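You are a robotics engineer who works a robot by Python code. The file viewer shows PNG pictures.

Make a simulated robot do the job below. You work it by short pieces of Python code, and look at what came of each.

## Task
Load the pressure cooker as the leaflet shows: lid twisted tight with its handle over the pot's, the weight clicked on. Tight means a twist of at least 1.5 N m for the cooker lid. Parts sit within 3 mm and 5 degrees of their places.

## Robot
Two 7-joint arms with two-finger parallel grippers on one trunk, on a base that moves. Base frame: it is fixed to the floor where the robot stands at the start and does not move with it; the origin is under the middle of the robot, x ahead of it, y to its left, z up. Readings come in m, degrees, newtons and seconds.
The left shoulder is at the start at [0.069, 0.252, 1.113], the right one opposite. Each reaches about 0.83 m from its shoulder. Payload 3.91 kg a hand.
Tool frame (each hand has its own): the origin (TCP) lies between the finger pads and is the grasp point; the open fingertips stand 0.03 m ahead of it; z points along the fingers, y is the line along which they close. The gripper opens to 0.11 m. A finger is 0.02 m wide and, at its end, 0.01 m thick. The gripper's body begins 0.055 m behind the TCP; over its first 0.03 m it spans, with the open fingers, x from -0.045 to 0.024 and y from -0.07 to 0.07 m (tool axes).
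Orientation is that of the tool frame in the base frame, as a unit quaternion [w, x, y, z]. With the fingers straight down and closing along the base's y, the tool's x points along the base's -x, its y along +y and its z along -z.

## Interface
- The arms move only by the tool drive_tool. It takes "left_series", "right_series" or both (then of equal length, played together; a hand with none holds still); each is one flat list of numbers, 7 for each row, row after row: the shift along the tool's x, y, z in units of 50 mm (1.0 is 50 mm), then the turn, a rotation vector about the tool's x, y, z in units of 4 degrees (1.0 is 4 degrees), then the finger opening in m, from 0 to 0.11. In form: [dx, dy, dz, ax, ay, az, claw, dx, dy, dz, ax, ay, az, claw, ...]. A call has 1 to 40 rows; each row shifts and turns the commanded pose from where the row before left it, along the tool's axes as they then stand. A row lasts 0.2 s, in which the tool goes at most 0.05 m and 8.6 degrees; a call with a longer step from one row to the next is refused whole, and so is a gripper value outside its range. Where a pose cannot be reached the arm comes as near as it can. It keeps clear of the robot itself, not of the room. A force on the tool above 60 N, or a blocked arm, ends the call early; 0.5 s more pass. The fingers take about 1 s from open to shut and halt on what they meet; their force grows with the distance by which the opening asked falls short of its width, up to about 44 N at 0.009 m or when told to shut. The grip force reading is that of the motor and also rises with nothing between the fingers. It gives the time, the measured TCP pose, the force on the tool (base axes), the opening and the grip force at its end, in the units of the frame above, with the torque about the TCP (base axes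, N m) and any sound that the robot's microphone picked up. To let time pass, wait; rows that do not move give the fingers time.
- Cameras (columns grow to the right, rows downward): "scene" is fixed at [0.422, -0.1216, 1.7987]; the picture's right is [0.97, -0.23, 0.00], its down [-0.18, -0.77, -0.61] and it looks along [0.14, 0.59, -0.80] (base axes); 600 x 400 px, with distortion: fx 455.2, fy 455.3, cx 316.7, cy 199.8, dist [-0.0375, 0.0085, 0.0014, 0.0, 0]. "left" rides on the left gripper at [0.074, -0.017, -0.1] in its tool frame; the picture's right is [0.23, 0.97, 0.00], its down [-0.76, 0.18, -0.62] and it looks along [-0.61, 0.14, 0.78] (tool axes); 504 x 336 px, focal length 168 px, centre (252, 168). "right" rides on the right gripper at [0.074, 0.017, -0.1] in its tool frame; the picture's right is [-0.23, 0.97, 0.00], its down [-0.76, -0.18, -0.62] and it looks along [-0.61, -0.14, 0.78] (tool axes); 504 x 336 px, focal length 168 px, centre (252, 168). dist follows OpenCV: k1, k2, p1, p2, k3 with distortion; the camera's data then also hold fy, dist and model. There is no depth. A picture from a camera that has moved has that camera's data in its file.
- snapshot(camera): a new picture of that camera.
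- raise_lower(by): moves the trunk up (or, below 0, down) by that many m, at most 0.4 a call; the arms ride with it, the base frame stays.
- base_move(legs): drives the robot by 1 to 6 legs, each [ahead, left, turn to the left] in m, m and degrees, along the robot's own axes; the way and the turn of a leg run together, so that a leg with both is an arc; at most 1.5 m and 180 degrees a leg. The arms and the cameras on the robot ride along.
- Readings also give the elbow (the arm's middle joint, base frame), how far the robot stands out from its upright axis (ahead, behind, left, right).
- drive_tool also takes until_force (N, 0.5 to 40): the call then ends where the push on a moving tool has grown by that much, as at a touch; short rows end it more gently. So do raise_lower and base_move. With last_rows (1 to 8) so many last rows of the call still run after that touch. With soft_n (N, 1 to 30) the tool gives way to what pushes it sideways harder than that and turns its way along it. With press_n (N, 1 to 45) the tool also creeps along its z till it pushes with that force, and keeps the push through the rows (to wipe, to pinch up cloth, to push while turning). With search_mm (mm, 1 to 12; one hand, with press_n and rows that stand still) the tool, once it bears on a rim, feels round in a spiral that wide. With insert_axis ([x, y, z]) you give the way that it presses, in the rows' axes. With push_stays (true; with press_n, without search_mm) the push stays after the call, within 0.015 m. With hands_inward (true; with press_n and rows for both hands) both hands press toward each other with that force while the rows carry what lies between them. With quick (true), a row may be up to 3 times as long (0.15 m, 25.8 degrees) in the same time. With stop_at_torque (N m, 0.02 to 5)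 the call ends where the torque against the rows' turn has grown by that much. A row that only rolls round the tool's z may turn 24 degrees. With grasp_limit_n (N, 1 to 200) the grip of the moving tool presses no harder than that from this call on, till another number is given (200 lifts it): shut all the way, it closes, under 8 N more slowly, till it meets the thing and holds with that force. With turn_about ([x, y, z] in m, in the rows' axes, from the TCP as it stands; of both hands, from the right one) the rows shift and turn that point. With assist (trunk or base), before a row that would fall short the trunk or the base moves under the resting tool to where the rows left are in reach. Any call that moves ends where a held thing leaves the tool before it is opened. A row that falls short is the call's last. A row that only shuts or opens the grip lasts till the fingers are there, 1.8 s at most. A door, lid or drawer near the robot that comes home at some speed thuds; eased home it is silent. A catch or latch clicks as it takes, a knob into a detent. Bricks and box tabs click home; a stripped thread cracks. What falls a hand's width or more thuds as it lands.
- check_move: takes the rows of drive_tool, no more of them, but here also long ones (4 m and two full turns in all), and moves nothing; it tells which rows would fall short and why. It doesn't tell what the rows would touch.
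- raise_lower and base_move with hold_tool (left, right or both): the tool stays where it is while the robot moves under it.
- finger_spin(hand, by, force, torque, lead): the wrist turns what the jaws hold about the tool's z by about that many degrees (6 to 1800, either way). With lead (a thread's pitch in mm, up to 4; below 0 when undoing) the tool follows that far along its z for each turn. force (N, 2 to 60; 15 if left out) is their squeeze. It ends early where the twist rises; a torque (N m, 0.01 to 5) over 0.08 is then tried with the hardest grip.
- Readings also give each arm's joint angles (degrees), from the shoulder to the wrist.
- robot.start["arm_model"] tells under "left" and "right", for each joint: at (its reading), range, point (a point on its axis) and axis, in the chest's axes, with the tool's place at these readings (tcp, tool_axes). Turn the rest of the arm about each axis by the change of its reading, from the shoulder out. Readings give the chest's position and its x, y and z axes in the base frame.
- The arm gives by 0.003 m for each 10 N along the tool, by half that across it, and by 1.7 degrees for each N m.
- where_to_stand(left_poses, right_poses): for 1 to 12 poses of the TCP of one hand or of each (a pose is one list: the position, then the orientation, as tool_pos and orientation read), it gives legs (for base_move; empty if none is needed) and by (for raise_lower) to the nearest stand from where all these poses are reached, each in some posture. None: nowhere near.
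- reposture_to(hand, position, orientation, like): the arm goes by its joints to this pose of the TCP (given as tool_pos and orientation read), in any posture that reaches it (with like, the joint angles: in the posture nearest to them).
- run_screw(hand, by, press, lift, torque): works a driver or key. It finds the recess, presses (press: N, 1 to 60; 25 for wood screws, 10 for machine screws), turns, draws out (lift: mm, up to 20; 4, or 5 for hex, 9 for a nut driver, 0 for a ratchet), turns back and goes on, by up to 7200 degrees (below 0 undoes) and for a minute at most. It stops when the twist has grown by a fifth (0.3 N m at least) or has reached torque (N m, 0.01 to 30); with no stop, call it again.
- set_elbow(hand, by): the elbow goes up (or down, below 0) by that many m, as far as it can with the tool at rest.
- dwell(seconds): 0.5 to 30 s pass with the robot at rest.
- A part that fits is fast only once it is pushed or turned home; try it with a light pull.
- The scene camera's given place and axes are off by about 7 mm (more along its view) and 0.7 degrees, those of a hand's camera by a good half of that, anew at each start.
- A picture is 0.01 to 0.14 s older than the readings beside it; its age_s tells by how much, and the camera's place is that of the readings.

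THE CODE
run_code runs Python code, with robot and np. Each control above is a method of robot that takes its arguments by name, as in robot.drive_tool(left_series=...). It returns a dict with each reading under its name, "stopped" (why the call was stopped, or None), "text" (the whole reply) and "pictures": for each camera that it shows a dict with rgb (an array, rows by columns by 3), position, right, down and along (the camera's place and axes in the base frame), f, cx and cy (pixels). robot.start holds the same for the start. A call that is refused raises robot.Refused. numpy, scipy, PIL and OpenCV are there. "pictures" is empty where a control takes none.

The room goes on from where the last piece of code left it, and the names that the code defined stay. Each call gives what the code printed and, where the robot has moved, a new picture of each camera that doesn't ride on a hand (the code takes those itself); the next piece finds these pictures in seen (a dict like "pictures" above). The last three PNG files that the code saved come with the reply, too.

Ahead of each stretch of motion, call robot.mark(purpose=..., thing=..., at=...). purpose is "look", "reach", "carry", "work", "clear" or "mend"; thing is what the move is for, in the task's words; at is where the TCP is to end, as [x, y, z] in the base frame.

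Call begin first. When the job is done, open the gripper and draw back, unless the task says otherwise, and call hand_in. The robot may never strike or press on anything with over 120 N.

Request:
begin()

```text
The code runs in /workdir/runs/start0.
t: 0.0
left_tool_pos: [0.3318, 0.3545, 1.2624]
left_orientation: [0.0, 0.0, 1.0, 0.0]
left_contact_force: [-0.5, -0.4, 0.0]
left_ft_torque: [0.0, 0.04, -0.02]
left_gripper_width: 0.1102
left_grasp_force: 0.0
left_joint angles: [24.0, 124.2, 45.8, 104.1, -43.3, 112.3, -140.2]
left_elbow: [0.106, 0.5127, 1.315]
right_tool_pos: [0.3637, 0.0309, 1.2651]
right_orientation: [0.0, 0.0, 1.0, 0.0]
right_contact_force: [0.1, -0.4, 0.2]
right_ft_torque: [-0.01, -0.01, -0.04]
right_gripper_width: 0.1098
right_grasp_force: 0.1
right_joint angles: [153.3, 2.8, -69.1, 78.7, -57.3, 115.2, -90.2]
right_elbow: [0.3364, -0.2393, 1.3077]
trunk travel left (down, up): [-0.377, 0.137]
robot x, y, heading: [0.0034, -0.0015, -0.1]
stands out: [0.427, 0.299, 0.595, 0.318]
chest position: [0.0518, -0.0004, 1.1243]
chest axes: [[0.8762, 0.0, -0.482], [0.0, 1.0, 0.0], [0.482, 0.0, 0.8762]]
at 0 s; pictures: scene
```

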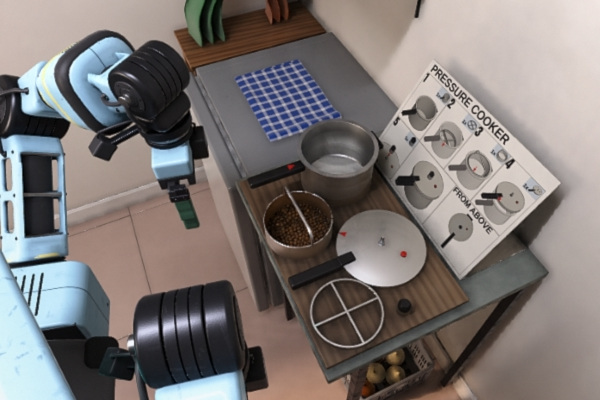

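```python
from PIL import Image
import cv2
print(robot.start.keys())
print(robot.start['arm_model'])
P={}
for c in ['scene','left','right']:
    r=robot.snapshot(camera=c)
    p=r['pictures'][c]
    P[c]=p
    print(c,{k:v for k,v in p.items() if k!='rgb'})
    im=Image.fromarray(p['rgb'])
    im.resize((im.width*3,im.height*3),Image.BICUBIC).save(f'{c}0.png')
```

```text
dict_keys(['stopped', 'text', 't', 'left_tool_pos', 'left_orientation', 'left_contact_force', 'left_ft_torque', 'left_gripper_width', 'left_grasp_force', 'left_joint angles', 'left_elbow', 'right_tool_pos', 'right_orientation', 'right_contact_force', 'right_ft_torque', 'right_gripper_width', 'right_grasp_force', 'right_joint angles', 'right_elbow', 'trunk travel left (down, up)', 'robot x, y, heading', 'stands out', 'chest position', 'chest axes', 'pictures', 'arm_model'])
{'left': {'at': [23.96, 124.2, 45.82, 104.1, -43.35, 112.31, -140.17], 'range': [[-66.0, 170.0], [-23.0, 147.0], [-147.0, 147.0], [2.0, 144.0], [-164.0, 164.0], [-115.0, 115.0], [-172.0, 172.0]], 'point': [[0.02, 0.182, 0.0], [0.02, 0.252, 0.0], [-0.0028, 0.3346, 0.0513], [-0.0441, 0.5152, 0.1957], [-0.0046, 0.478, 0.283], [0.0872, 0.3543, 0.4241], [0.1137, 0.3543, 0.3759]], 'axis': [[0.0, -1.0, 0.0], [0.9138, 0.0, 0.4061], [0.2283, -0.8271, -0.5137], [0.8895, 0.3917, -0.2354], [-0.4396, 0.5924, -0.6751], [0.561, 0.7681, 0.3087], [-0.482, -0.0001, 0.8762]], 'slides': [False, False, False, False, False, False, False], 'tcp': [0.1788, 0.3543, 0.2576], 'tool_axes': [[-0.8762, -0.0002, -0.482], [-0.0002, 1.0, 0.0], [0.482, 0.0001, -0.8762]]}, 'right': {'at': [153.25, 2.83, -69.09, 78.66, -57.26, 115.16, -90.16], 'range': [[-66.0, 170.0], [-23.0, 147.0], [-147.0, 147.0], [2.0, 144.0], [-164.0, 164.0], [-115.0, 115.0], [-172.0, 172.0]], 'point':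 [[0.02, -0.182, 0.0], [0.02, -0.252, 0.0], [0.0649, -0.2569, 0.089], [0.1607, -0.2404, 0.3029], [0.1556, -0.1584, 0.3646], [0.113, 0.0307, 0.4426], [0.1396, 0.0307, 0.3944]], 'axis': [[0.0, -1.0, 0.0], [0.893, 0.0, -0.45], [0.4495, -0.0493, 0.8919], [-0.8421, -0.3564, 0.4047], [-0.2038, 0.9051, 0.3731], [-0.8754, 0.0022, -0.4834], [0.4834, -0.0001, -0.8754]], 'slides': [False, False, False, False, False, False, False], 'tcp': [0.2049, 0.0307, 0.2762], 'tool_axes': [[-0.8754, -0.0007, -0.4834], [-0.0006, 1.0, -0.0004], [0.4834, -0.0001, -0.8754]]}}
scene {'position': array([ 0.422 , -0.1216,  1.7987]), 'right': array([ 0.9736, -0.2284,  0.    ]), 'down': array([-0.1816, -0.7742, -0.6063]), 'along': array([ 0.1385,  0.5903, -0.7952]), 'f': 455.2, 'cx': 316.7, 'cy': 199.8, 'fy': 455.3, 'dist': array([-0.0375,  0.0085,  0.0014,  0.    ,  0.    ]), 'model': 'radial', 'age_s': 0.075}
left {'position': array([0.2579, 0.3366, 1.3616]), 'right': array([-2.286e-01,  9.735e-01, -5.000e-04]), 'down': array([0.7616, 0.1791, 0.6228]), 'along': array([ 0.6063,  0.1419, -0.7824]), 'f': 167.6, 'cx': 252.0, 'cy': 168.0, 'age_s': 0.034}
right {'position': array([0.29  , 0.047 , 1.3653]), 'right': array([0.2256, 0.9742, 0.0019]), 'down': array([ 0.7618, -0.1777,  0.6229]), 'along': array([ 0.6071, -0.1391, -0.7823]), 'f': 167.6, 'cx': 252.0, 'cy': 168.0, 'age_s': 0.035}
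at 0 s; pictures: scene0.png, left0.png, right0.png
```

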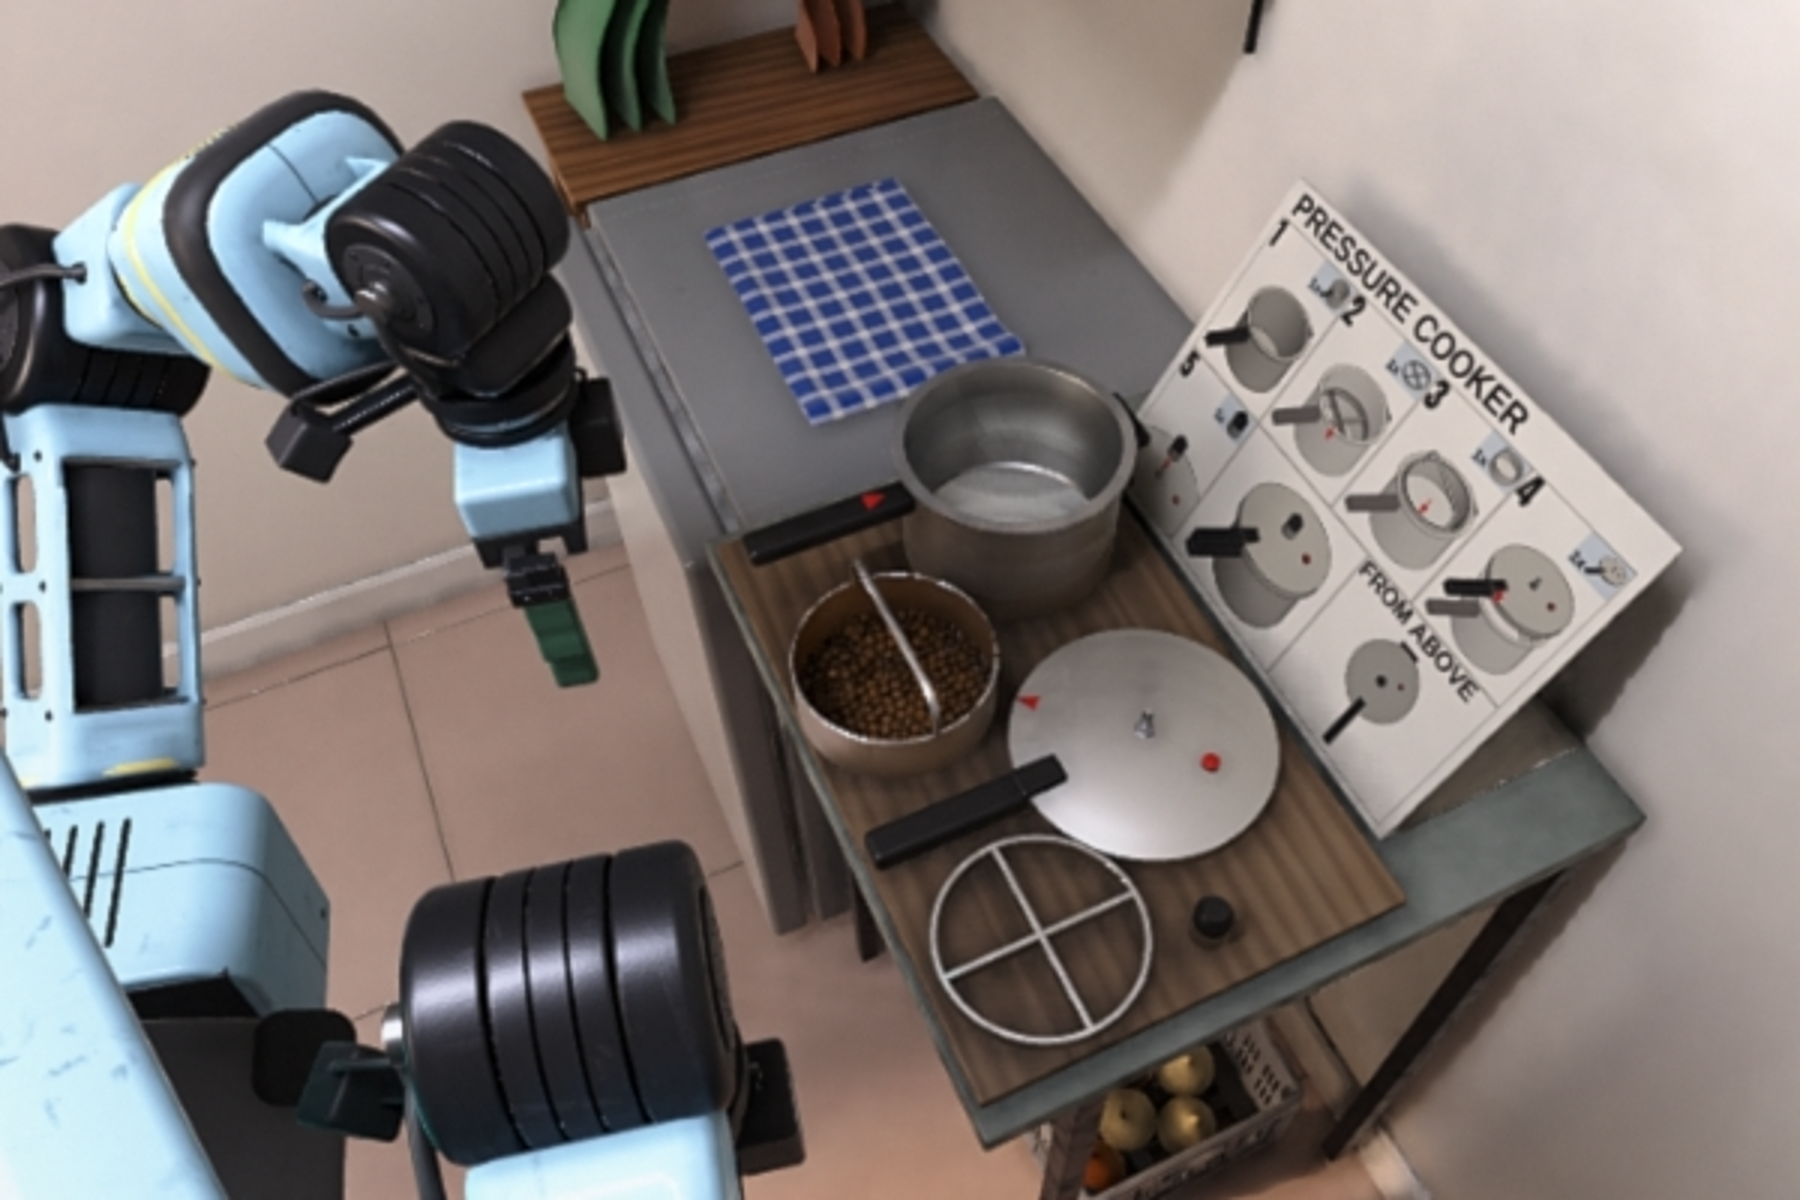

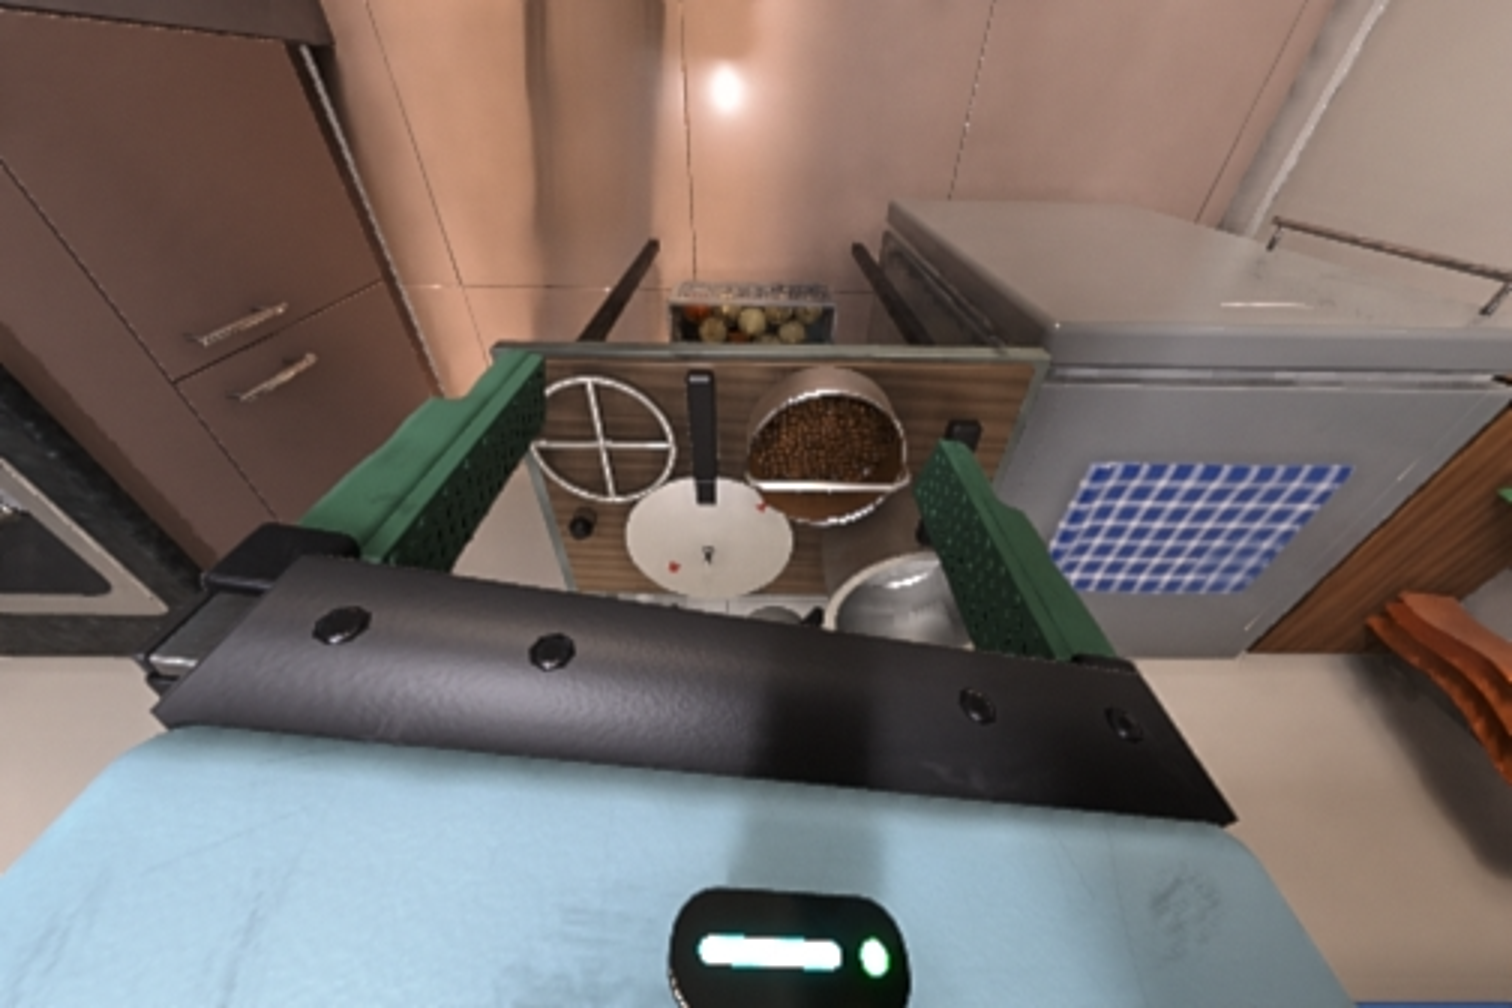

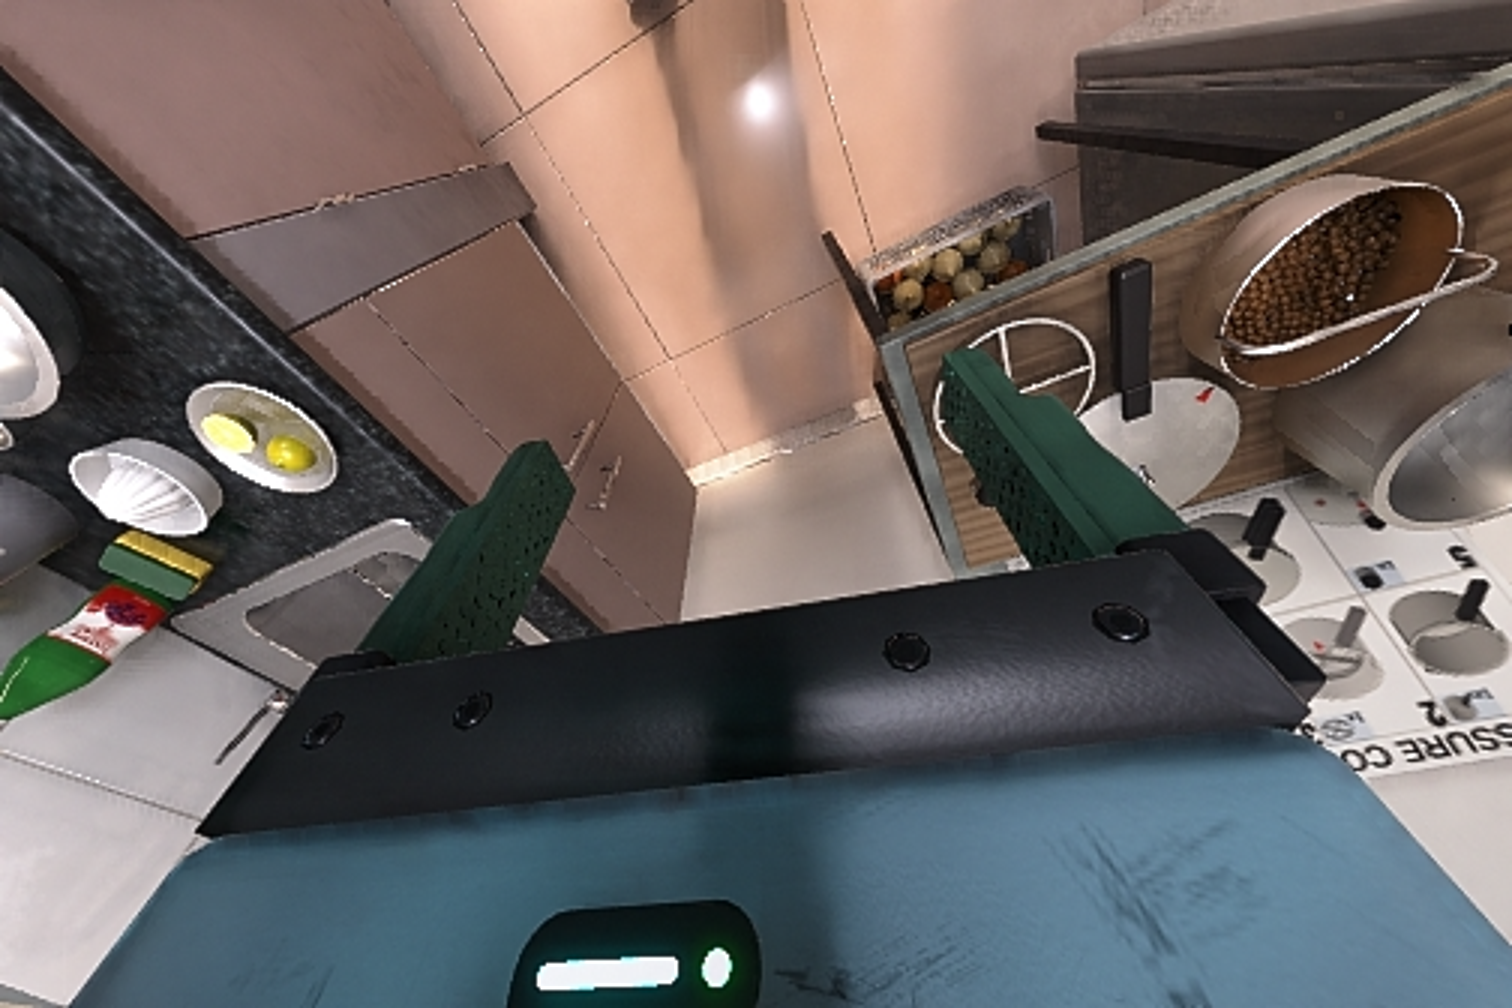

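```python
def avg(c,n=8):
    ims=[]
    for i in range(n):
        p=robot.snapshot(camera=c)['pictures'][c]
        ims.append(p['rgb'].astype(float))
    p=dict(p); p['rgb']=np.clip(np.mean(ims,0),0,255).astype(np.uint8)
    return p
S0=avg('scene',12); L0=avg('left',6); R0=avg('right',6)
src=np.float32([[1302,178],[1682,548],[1382,838],[1085,478]])/3
dst=np.float32([[0,0],[1400,0],[1400,1000],[0,1000]])+30
H=cv2.getPerspectiveTransform(src-1/3,dst)
w=cv2.warpPerspective(S0['rgb'],H,(1460,1060),flags=cv2.INTER_LANCZOS4)
Image.fromarray(w).save('leaf.png')
def crop(p,x0,y0,x1,y1,s,name):
    im=Image.fromarray(p['rgb']).crop((x0,y0,x1,y1))
    im.resize((im.width*s,im.height*s),Image.LANCZOS).save(name)
crop(S0,230,100,450,370,6,'c1.png')
```

```text
at 0 s; pictures: leaf.png, c1.png
```

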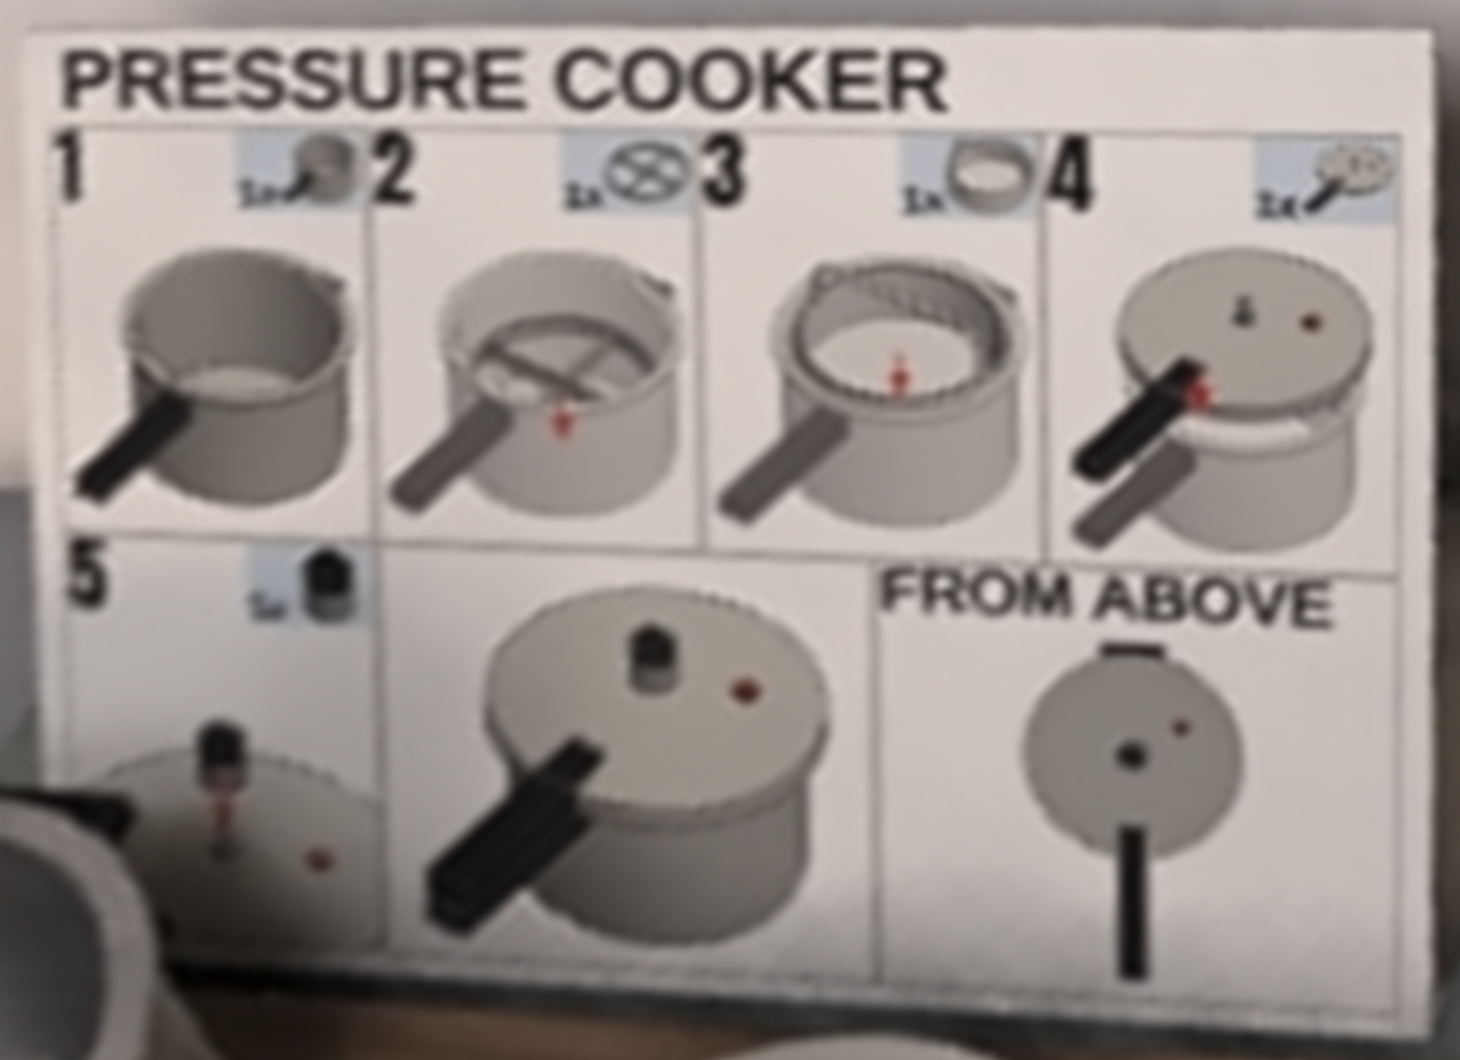

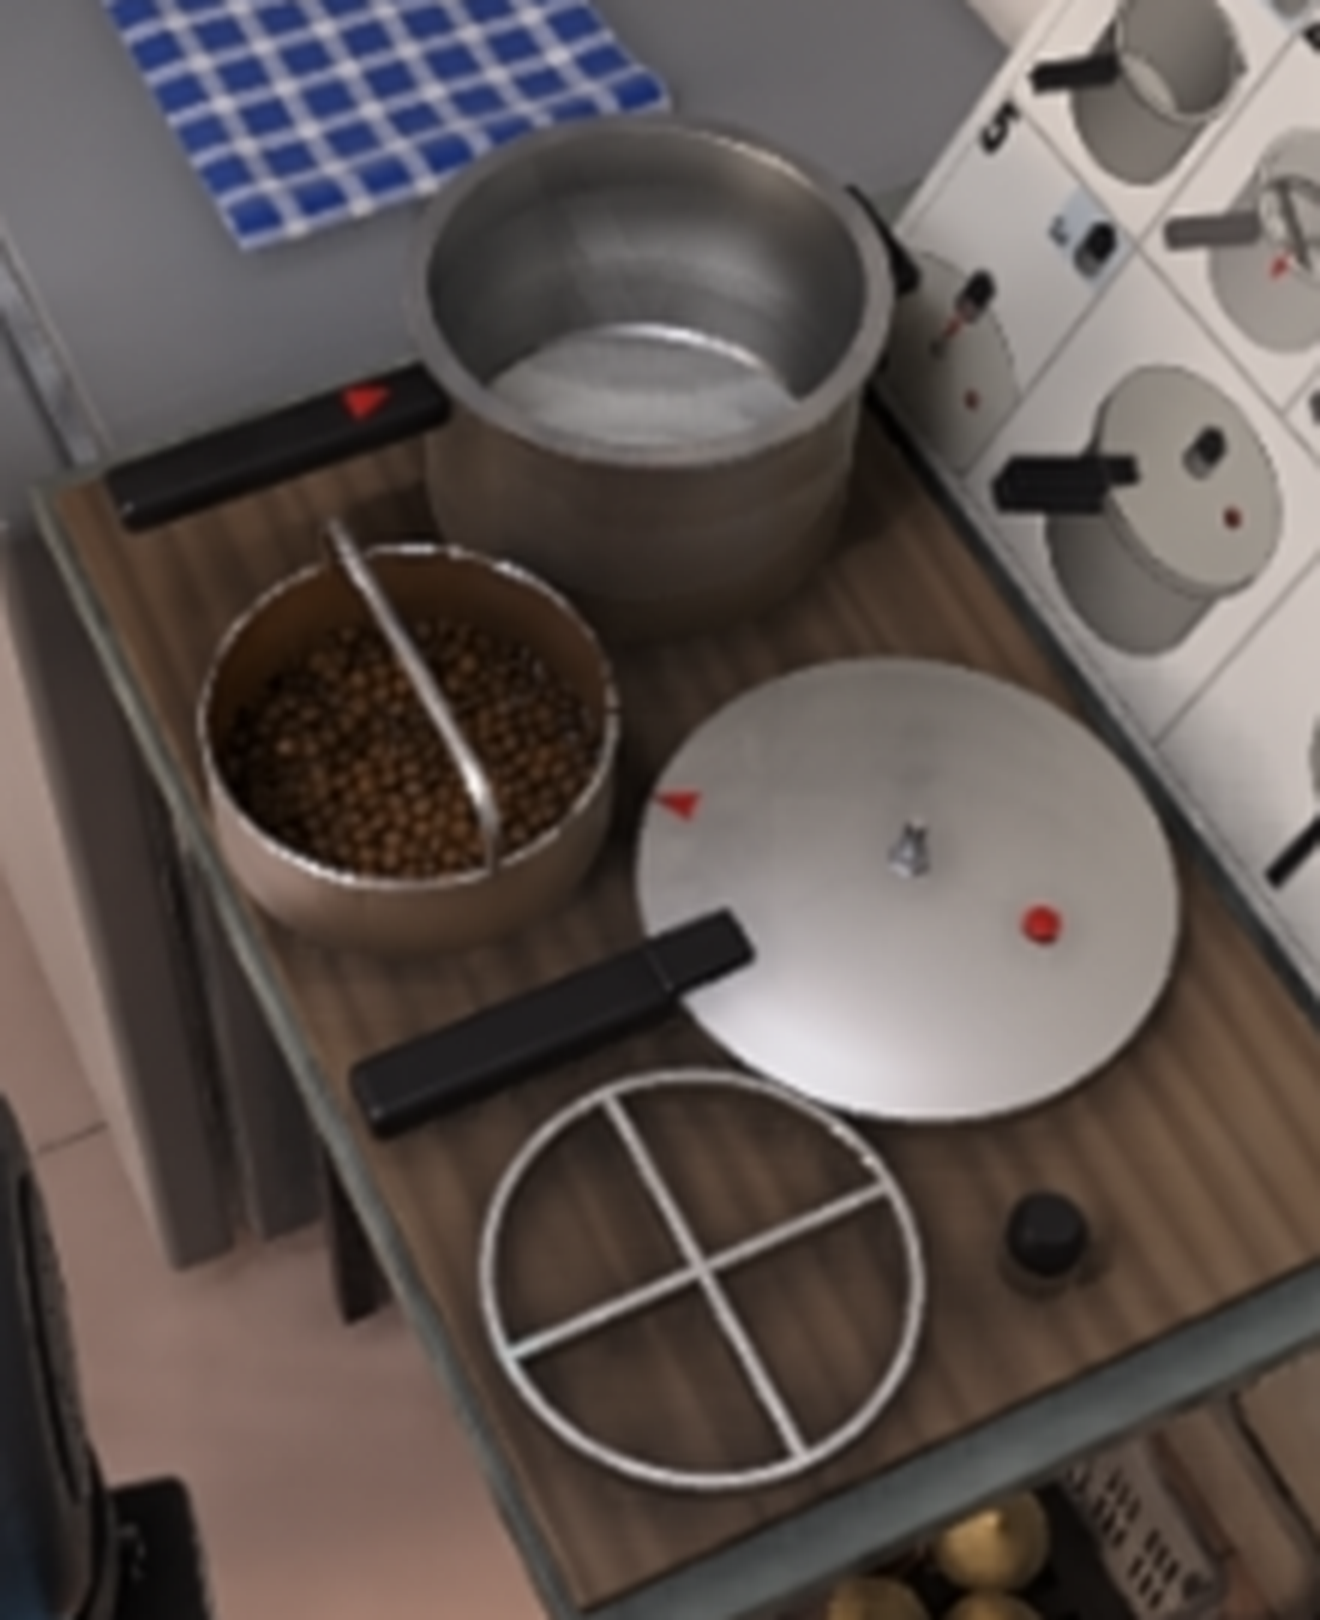

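```python
from PIL import ImageDraw
def crop(p,x0,y0,x1,y1,s,name,grid=10,pts=None,lines=None,gain=1.0):
    a=p['rgb']
    if gain!=1.0: a=(255*(a/255.)**(1/gain)).astype(np.uint8)
    im=Image.fromarray(a).crop((x0,y0,x1,y1))
    im=im.resize((im.width*s,im.height*s),Image.LANCZOS)
    d=ImageDraw.Draw(im)
    T=lambda u,v:((u-x0+.5)*s,(v-y0+.5)*s)
    if grid:
        for u in range((x0//grid+1)*grid,x1,grid):
            X,_=T(u,0); d.line([X,0,X,8],fill=(0,255,0)); d.text((X+2,8),str(u),fill=(0,255,0))
        for v in range((y0//grid+1)*grid,y1,grid):
            _,Y=T(0,v); d.line([0,Y,8,Y],fill=(0,255,0)); d.text((10,Y-5),str(v),fill=(0,255,0))
    if pts is not None:
        for u,v in pts:
            X,Y=T(u,v); d.ellipse([X-2,Y-2,X+2,Y+2],fill=(0,255,255))
    if lines is not None:
        for L in lines:
            d.line([T(u,v) for u,v in L],fill=(0,255,0))
    im.save(name)
crop(L0,160,105,355,225,8,'c1.png')
crop(R0,285,20,504,220,7,'c2.png')
```

```text
at 0 s; pictures: c1.png, c2.png
```

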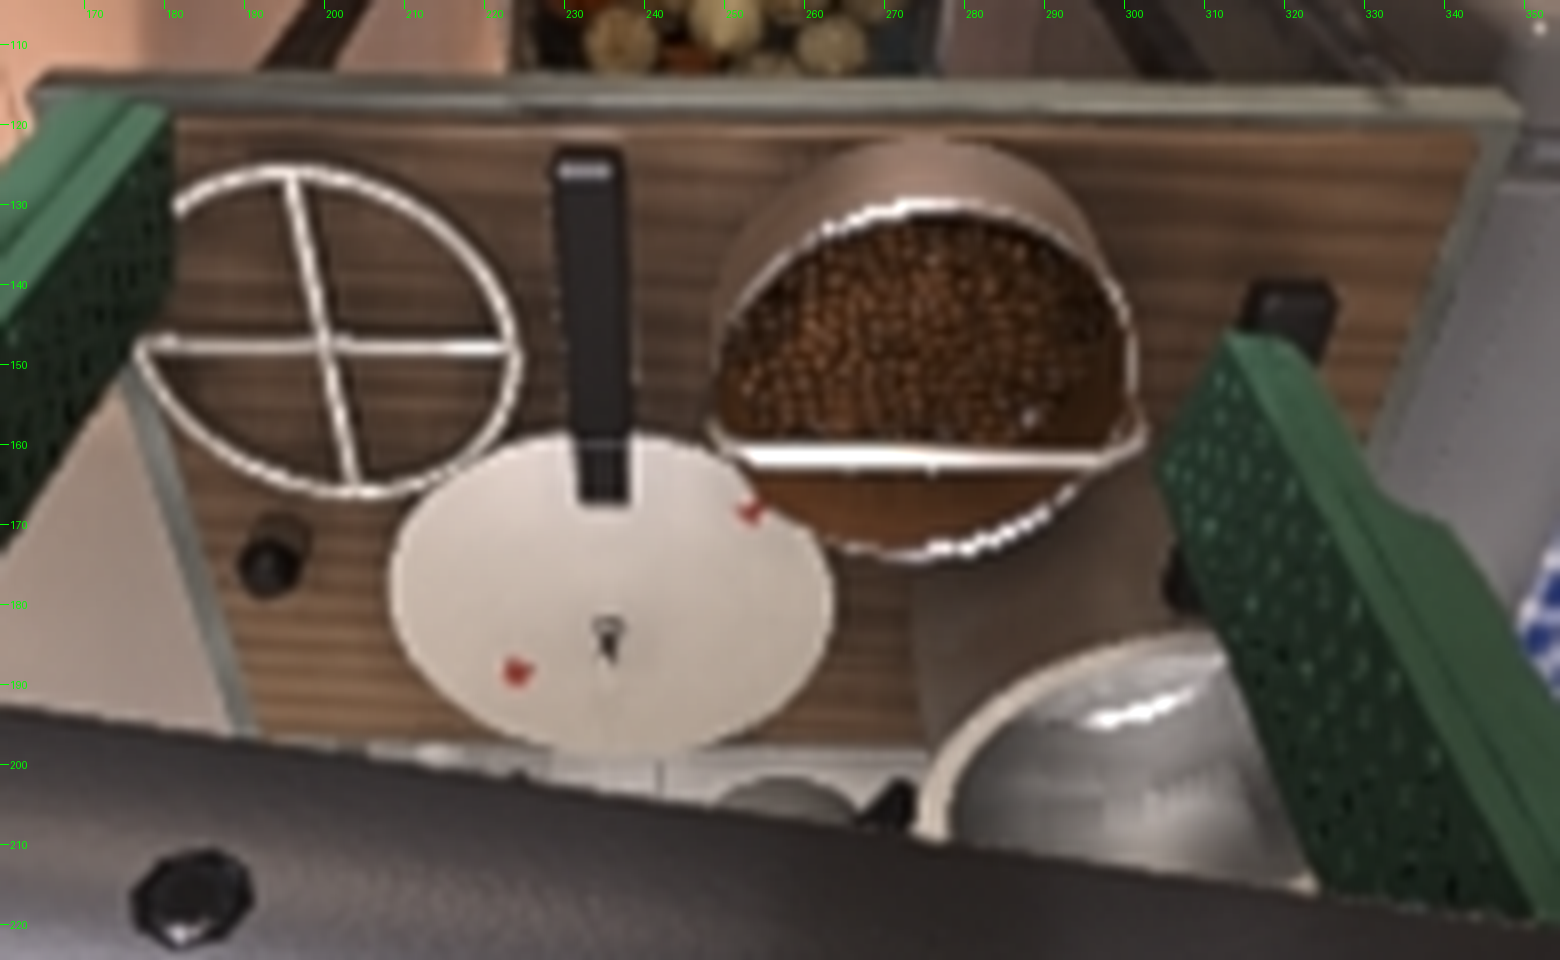

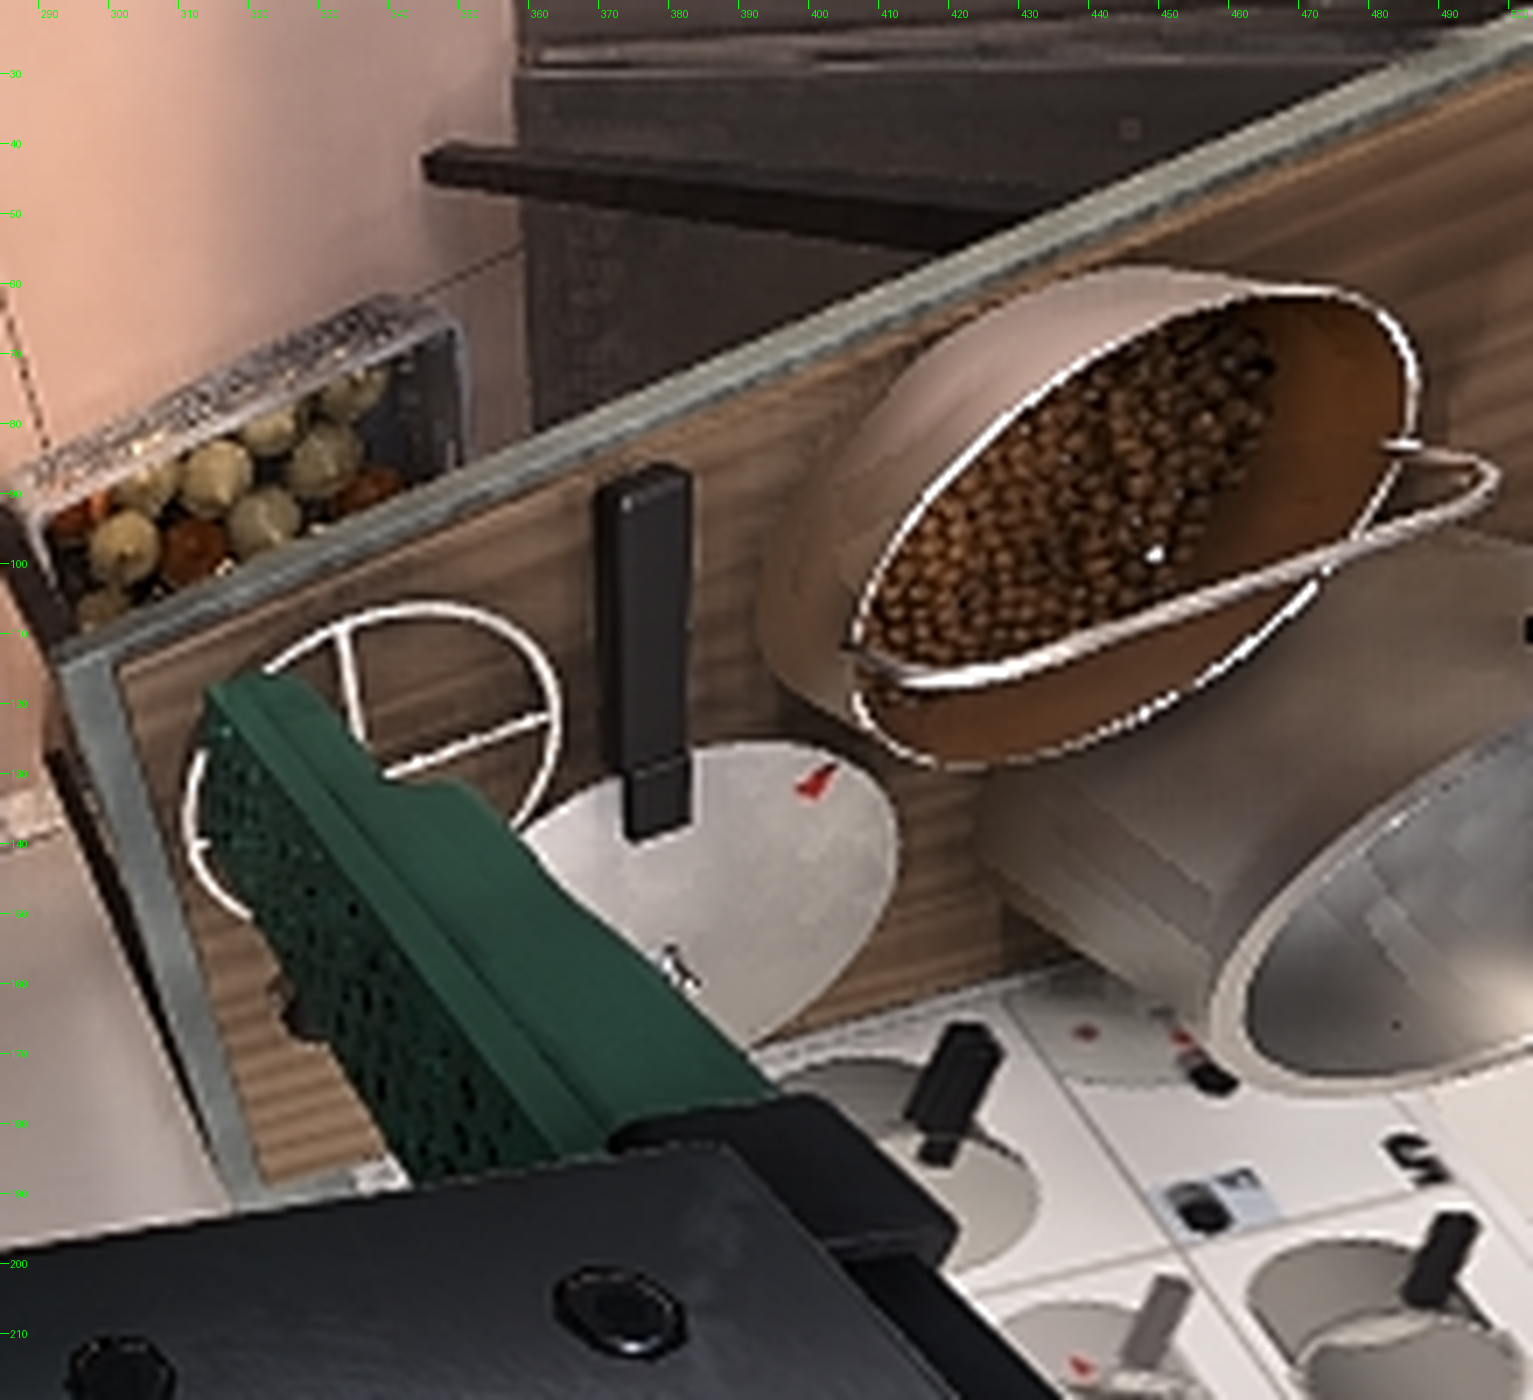

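```python
from scipy.spatial.transform import Rotation as Rot, Slerp
from scipy.optimize import least_squares
np.set_printoptions(precision=4,suppress=True,linewidth=160)
def crop(p,x0,y0,x1,y1,s,name,grid=10,pts=None,lines=None,gain=1.0):
    a=p['rgb']
    if gain!=1.0: a=(255*(a/255.)**(1/gain)).astype(np.uint8)
    im=Image.fromarray(a).crop((x0,y0,x1,y1))
    im=im.resize((im.width*s,im.height*s),Image.LANCZOS)
    d=ImageDraw.Draw(im)
    T=lambda u,v:((u-x0)*s,(v-y0)*s)
    if grid:
        for u in range((x0//grid+1)*grid,x1,grid):
            X,_=T(u,0); d.line([X,0,X,8],fill=(0,255,0)); d.text((X+2,8),str(u),fill=(0,255,0))
        for v in range((y0//grid+1)*grid,y1,grid):
            _,Y=T(0,v); d.line([0,Y,8,Y],fill=(0,255,0)); d.text((10,Y-5),str(v),fill=(0,255,0))
    if pts is not None:
        for u,v in pts:
            X,Y=T(u,v); d.ellipse([X-1.5,Y-1.5,X+1.5,Y+1.5],fill=(0,255,255))
    if lines is not None:
        for L in lines:
            d.line([T(u,v) for u,v in L],fill=(0,255,0))
    im.save(name)
def axes(p):
    M=np.array([p['right'],p['down'],p['along']],float).T
    U,_,Vt=np.linalg.svd(M); return U@Vt
def proj(p,X):
    X=np.atleast_2d(X); c=(X-p['position'])@axes(p)
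    x=c[:,0]/c[:,2]; y=c[:,1]/c[:,2]
    if 'dist' in p:
        k1,k2,p1,p2,k3=p['dist']; r2=x*x+y*y; f=1+k1*r2+k2*r2*r2+k3*r2**3
        x,y=x*f+2*p1*x*y+p2*(r2+2*x*x), y*f+p1*(r2+2*y*y)+2*p2*x*y
    return np.stack([p['f']*x+p['cx'],p.get('fy',p['f'])*y+p['cy']],1)
def ray(p,uv):
    uv=np.atleast_2d(np.array(uv,float))
    xd=(uv[:,0]-p['cx'])/p['f']; yd=(uv[:,1]-p['cy'])/p.get('fy',p['f'])
    x,y=xd.copy(),yd.copy()
    if 'dist' in p:
        k1,k2,p1,p2,k3=p['dist']
        for i in range(10):
            r2=x*x+y*y; f=1+k1*r2+k2*r2*r2
            x,y=(xd-2*p1*x*y-p2*(r2+2*x*x))/f,(yd-p1*(r2+2*y*y)-2*p2*x*y)/f
    d=np.stack([x,y,np.ones_like(x)],1)@axes(p).T
    return d/np.linalg.norm(d,axis=1,keepdims=True)
def onz(p,uv,z):
    d=ray(p,uv); o=np.array(p['position']); return np.squeeze(o+d*((z-o[2])/d[:,2])[:,None])
def tri(obs):
    A=np.zeros((3,3));b=np.zeros(3)
    for p,uv in obs:
        d=ray(p,uv)[0]; M=np.eye(3)-np.outer(d,d); A+=M; b+=M@p['position']
    X=np.linalg.solve(A,b)
    return X,[np.round(proj(p,X)[0]-uv,1) for p,uv in obs]
s=lambda X,Y:(S0,np.array([230+X/6,100+Y/6]))
l=lambda X,Y:(L0,np.array([160+X/8,105+Y/8]))
r_=lambda X,Y:(R0,np.array([285+X/7,20+Y/7]))
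F={'trivc':[s(702,1270),l(325,346)],
'triv_near':[s(508,1360),l(289,172),r_(341,625)],
'triv_left':[s(606,1092),l(514,348),r_(556,714)],
'triv_far':[s(893,1187),l(354,492)],
'triv_right':[s(805,1460),l(140,345),r_(190,848)],
'lidtri':[s(682,804),l(752,512),r_(816,784)],
'lidred':[s(1041,924),l(517,672)],
'lidh_inL':[s(728,908),l(630,505),r_(691,824)],
'lidh_inR':[s(755,952),l(578,505),r_(631,843)],
'weight':[s(1047,1228),l(268,572)],
'boardNR':[s(581,1607),r_(119,680)],
'boardNL':[s(50,494),l(1482,135)],
'venttop':[s(915,828),l(610,660),r_(695,984)],
'bailR':[s(493,862),l(712,400),r_(850,650)],
'bailL':[s(333,560),l(1135,400),r_(1400,445)],
'pothend':[s(117,495),l(1295,295)],
}
for k,v in F.items(): print(k,*tri(v))
```

```text
trivc [0.5718 0.2421 0.9046] [array([-0.2,  0.2]), array([0.1, 0.2])]
triv_near [0.4978 0.2272 0.9067] [array([-0.8, -0.7]), array([0.3, 0. ]), array([-1. ,  0.6])]
triv_left [0.5549 0.3162 0.9066] [array([-0.8, -0.2]), array([0.3, 0.4]), array([-0.8,  0.2])]
triv_far [0.6463 0.2573 0.9023] [array([-0.2,  0.4]), array([0.1, 0.2])]
triv_right [0.5871 0.1707 0.9046] [array([-0.4, -0.3]), array([ 0.2, -0.1]), array([-0.4,  0.4])]
lidtri [0.6132 0.4282 0.9084] [array([-1. , -0.1]), array([0.4, 0.4]), array([-1.1,  0.5])]
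lidred [0.7302 0.341  0.913 ] [array([-0.2,  0.6]), array([0.2, 0.3])]
lidh_inL [0.6161 0.3754 0.9156] [array([-1. , -0.1]), array([0.4, 0.5]), array([-1.2,  0.4])]
lidh_inR [0.6209 0.3538 0.9154] [array([-0.9,  0.3]), array([0.4, 0.4]), array([-0.7,  0.4])]
weight [0.6904 0.2248 0.9148] [array([-0.2,  0.5]), array([0.2, 0.3])]
boardNR [0.505  0.1452 0.8933] [array([-0. , -0.9]), array([-0.6, -0.1])]
boardNL [0.3945 0.6572 0.8836] [array([-0.2,  0.9]), array([0.5, 0.7])]
venttop [0.6888 0.3812 0.9367] [array([-1.1, -0.3]), array([0.4, 0.5]), array([-1.4,  0.3])]
bailR [0.5312 0.3927 0.9489] [array([-0.6,  0.7]), array([ 0.4, -0.1]), array([-0.1,  1. ])]
bailL [0.5001 0.5494 0.9426] [array([-1.1,  0.4]), array([0.6, 0.3]), array([-1.7,  1.4])]
pothend [0.4227 0.5553 0.9956] [array([-0.2,  1. ]), array([0.6, 0.7])]
at 0 s; pictures: none, as the robot has not moved
```

```python
def circ(c,r,n=72,a0=0,a1=360):
    a=np.radians(np.linspace(a0,a1,n)); return np.array(c)+r*np.stack([np.cos(a),np.sin(a),0*a],1)
def fitcirc(obs,x0):
    def res(x):
        return [np.linalg.norm(onz(p,uv,x[2])[:2]-x[:2])-x[3] for p,uv in obs]
    o=least_squares(res,x0); return o.x,np.std(o.fun)
C={}
C['pot_in']=[s(426,290),s(470,195),s(640,131),s(800,185),s(864,290),s(800,402),s(650,441),s(490,388),
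   l(950,815),l(1000,735),l(1100,677),l(1200,652),r_(1246,1010),r_(1270,1062),r_(1350,1078),r_(1450,1063),r_(1300,905),r_(1400,823),r_(1500,760)]
C['pot_out']=[s(403,290),s(640,113),s(893,295),s(800,162),s(650,463),l(918,815),l(980,720),l(1080,660),l(1190,632),r_(1210,1020),r_(1250,1082),r_(1350,1095),r_(1280,890),r_(1400,795)]
C['pan']=[s(202,720),s(410,549),s(614,715),s(400,882),s(270,848),s(540,585),l(920,206),l(1132,360),l(920,556),l(716,380),l(800,248),r_(1414,385),r_(1290,290),r_(1050,385),r_(862,615),r_(950,767),r_(1200,680)]
C['lid']=[s(637,880),s(890,657),s(1181,900),s(930,1120),s(750,697),s(1100,735),s(1120,1050),s(760,1070),l(390,590),l(834,600),l(660,435),l(440,700),l(790,698),r_(898,850),r_(770,742),r_(830,980),r_(560,805)]
C['triv']=[s(486,1270),s(695,1074),s(918,1280),s(720,1481),s(560,1425),s(860,1152),l(300,171),l(516,360),l(365,492),l(200,435),l(440,218),r_(430,608),r_(556,715),r_(189,840)]
C['potbase']=[s(680,640),s(760,612),s(820,555),r_(975,825),r_(1010,770)]
C['panbase']=[s(400,955),s(300,930),s(520,925),l(920,138),l(800,188),l(1030,178),r_(1140,266),r_(930,350),r_(762,610),r_(820,470)]
G={}
for k,x0 in [('pot_in',[.63,.6,1.02,.09]),('pot_out',[.63,.6,1.02,.1]),('pan',[.516,.47,.946,.08]),('lid',[.689,.381,.91,.1]),('triv',[.572,.242,.905,.076]),('panbase',[.516,.47,.886,.08])]:
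    G[k],e=fitcirc(C[k],x0); print(k,G[k],e)
for nm,uv in [('wall floor',(100,222)),('wall floor2',(200,183)),('fridge foot',(260,311)),('table leg',(288,320)),('table leg far right',(445,386))]:
    print(nm,onz(S0,uv,0))
print(onz(L0,(286,81),0),onz(L0,(218,80),0),onz(L0,(297,67),0),onz(L0,(380,69),0))
print(onz(S0,(232,188),.88),onz(S0,(186,80),.88))
crop(S0,70,70,230,240,8,'c1.png',gain=1.5)
crop(S0,240,110,400,230,9,'c2.png',gain=1.6)
crop(S0,280,200,435,355,9,'c3.png',gain=1.6)
```

```text
pot_in [0.6415 0.6039 1.0155 0.0849] 0.002247664507280544
pot_out [0.6404 0.6037 1.0155 0.0961] 0.00239594324427122
pan [0.5145 0.4688 0.9481 0.0778] 0.0014255323466047655
lid [0.6915 0.3792 0.9034 0.1039] 0.0018305873749779322
triv [0.5709 0.2439 0.905  0.0748] 0.001217659218567638
panbase [0.513  0.4677 0.9017 0.0785] 0.001710760015379639
wall floor [-0.3143  1.3223  0.    ]
wall floor2 [0.1775 1.4559 0.    ]
fridge foot [0.3696 0.697  0.    ]
table leg [0.4765 0.6314 0.    ]
table leg far right [1.0077 0.2341 0.    ]
[0.4606 0.6401 0.    ] [0.5682 0.153  0.    ] [0.3591 0.684  0.    ] [0.2365 1.2592 0.    ]
[0.377 0.648 0.88 ] [0.2849 1.1256 0.88  ]
at 0 s; pictures: c1.png, c2.png, c3.png
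```

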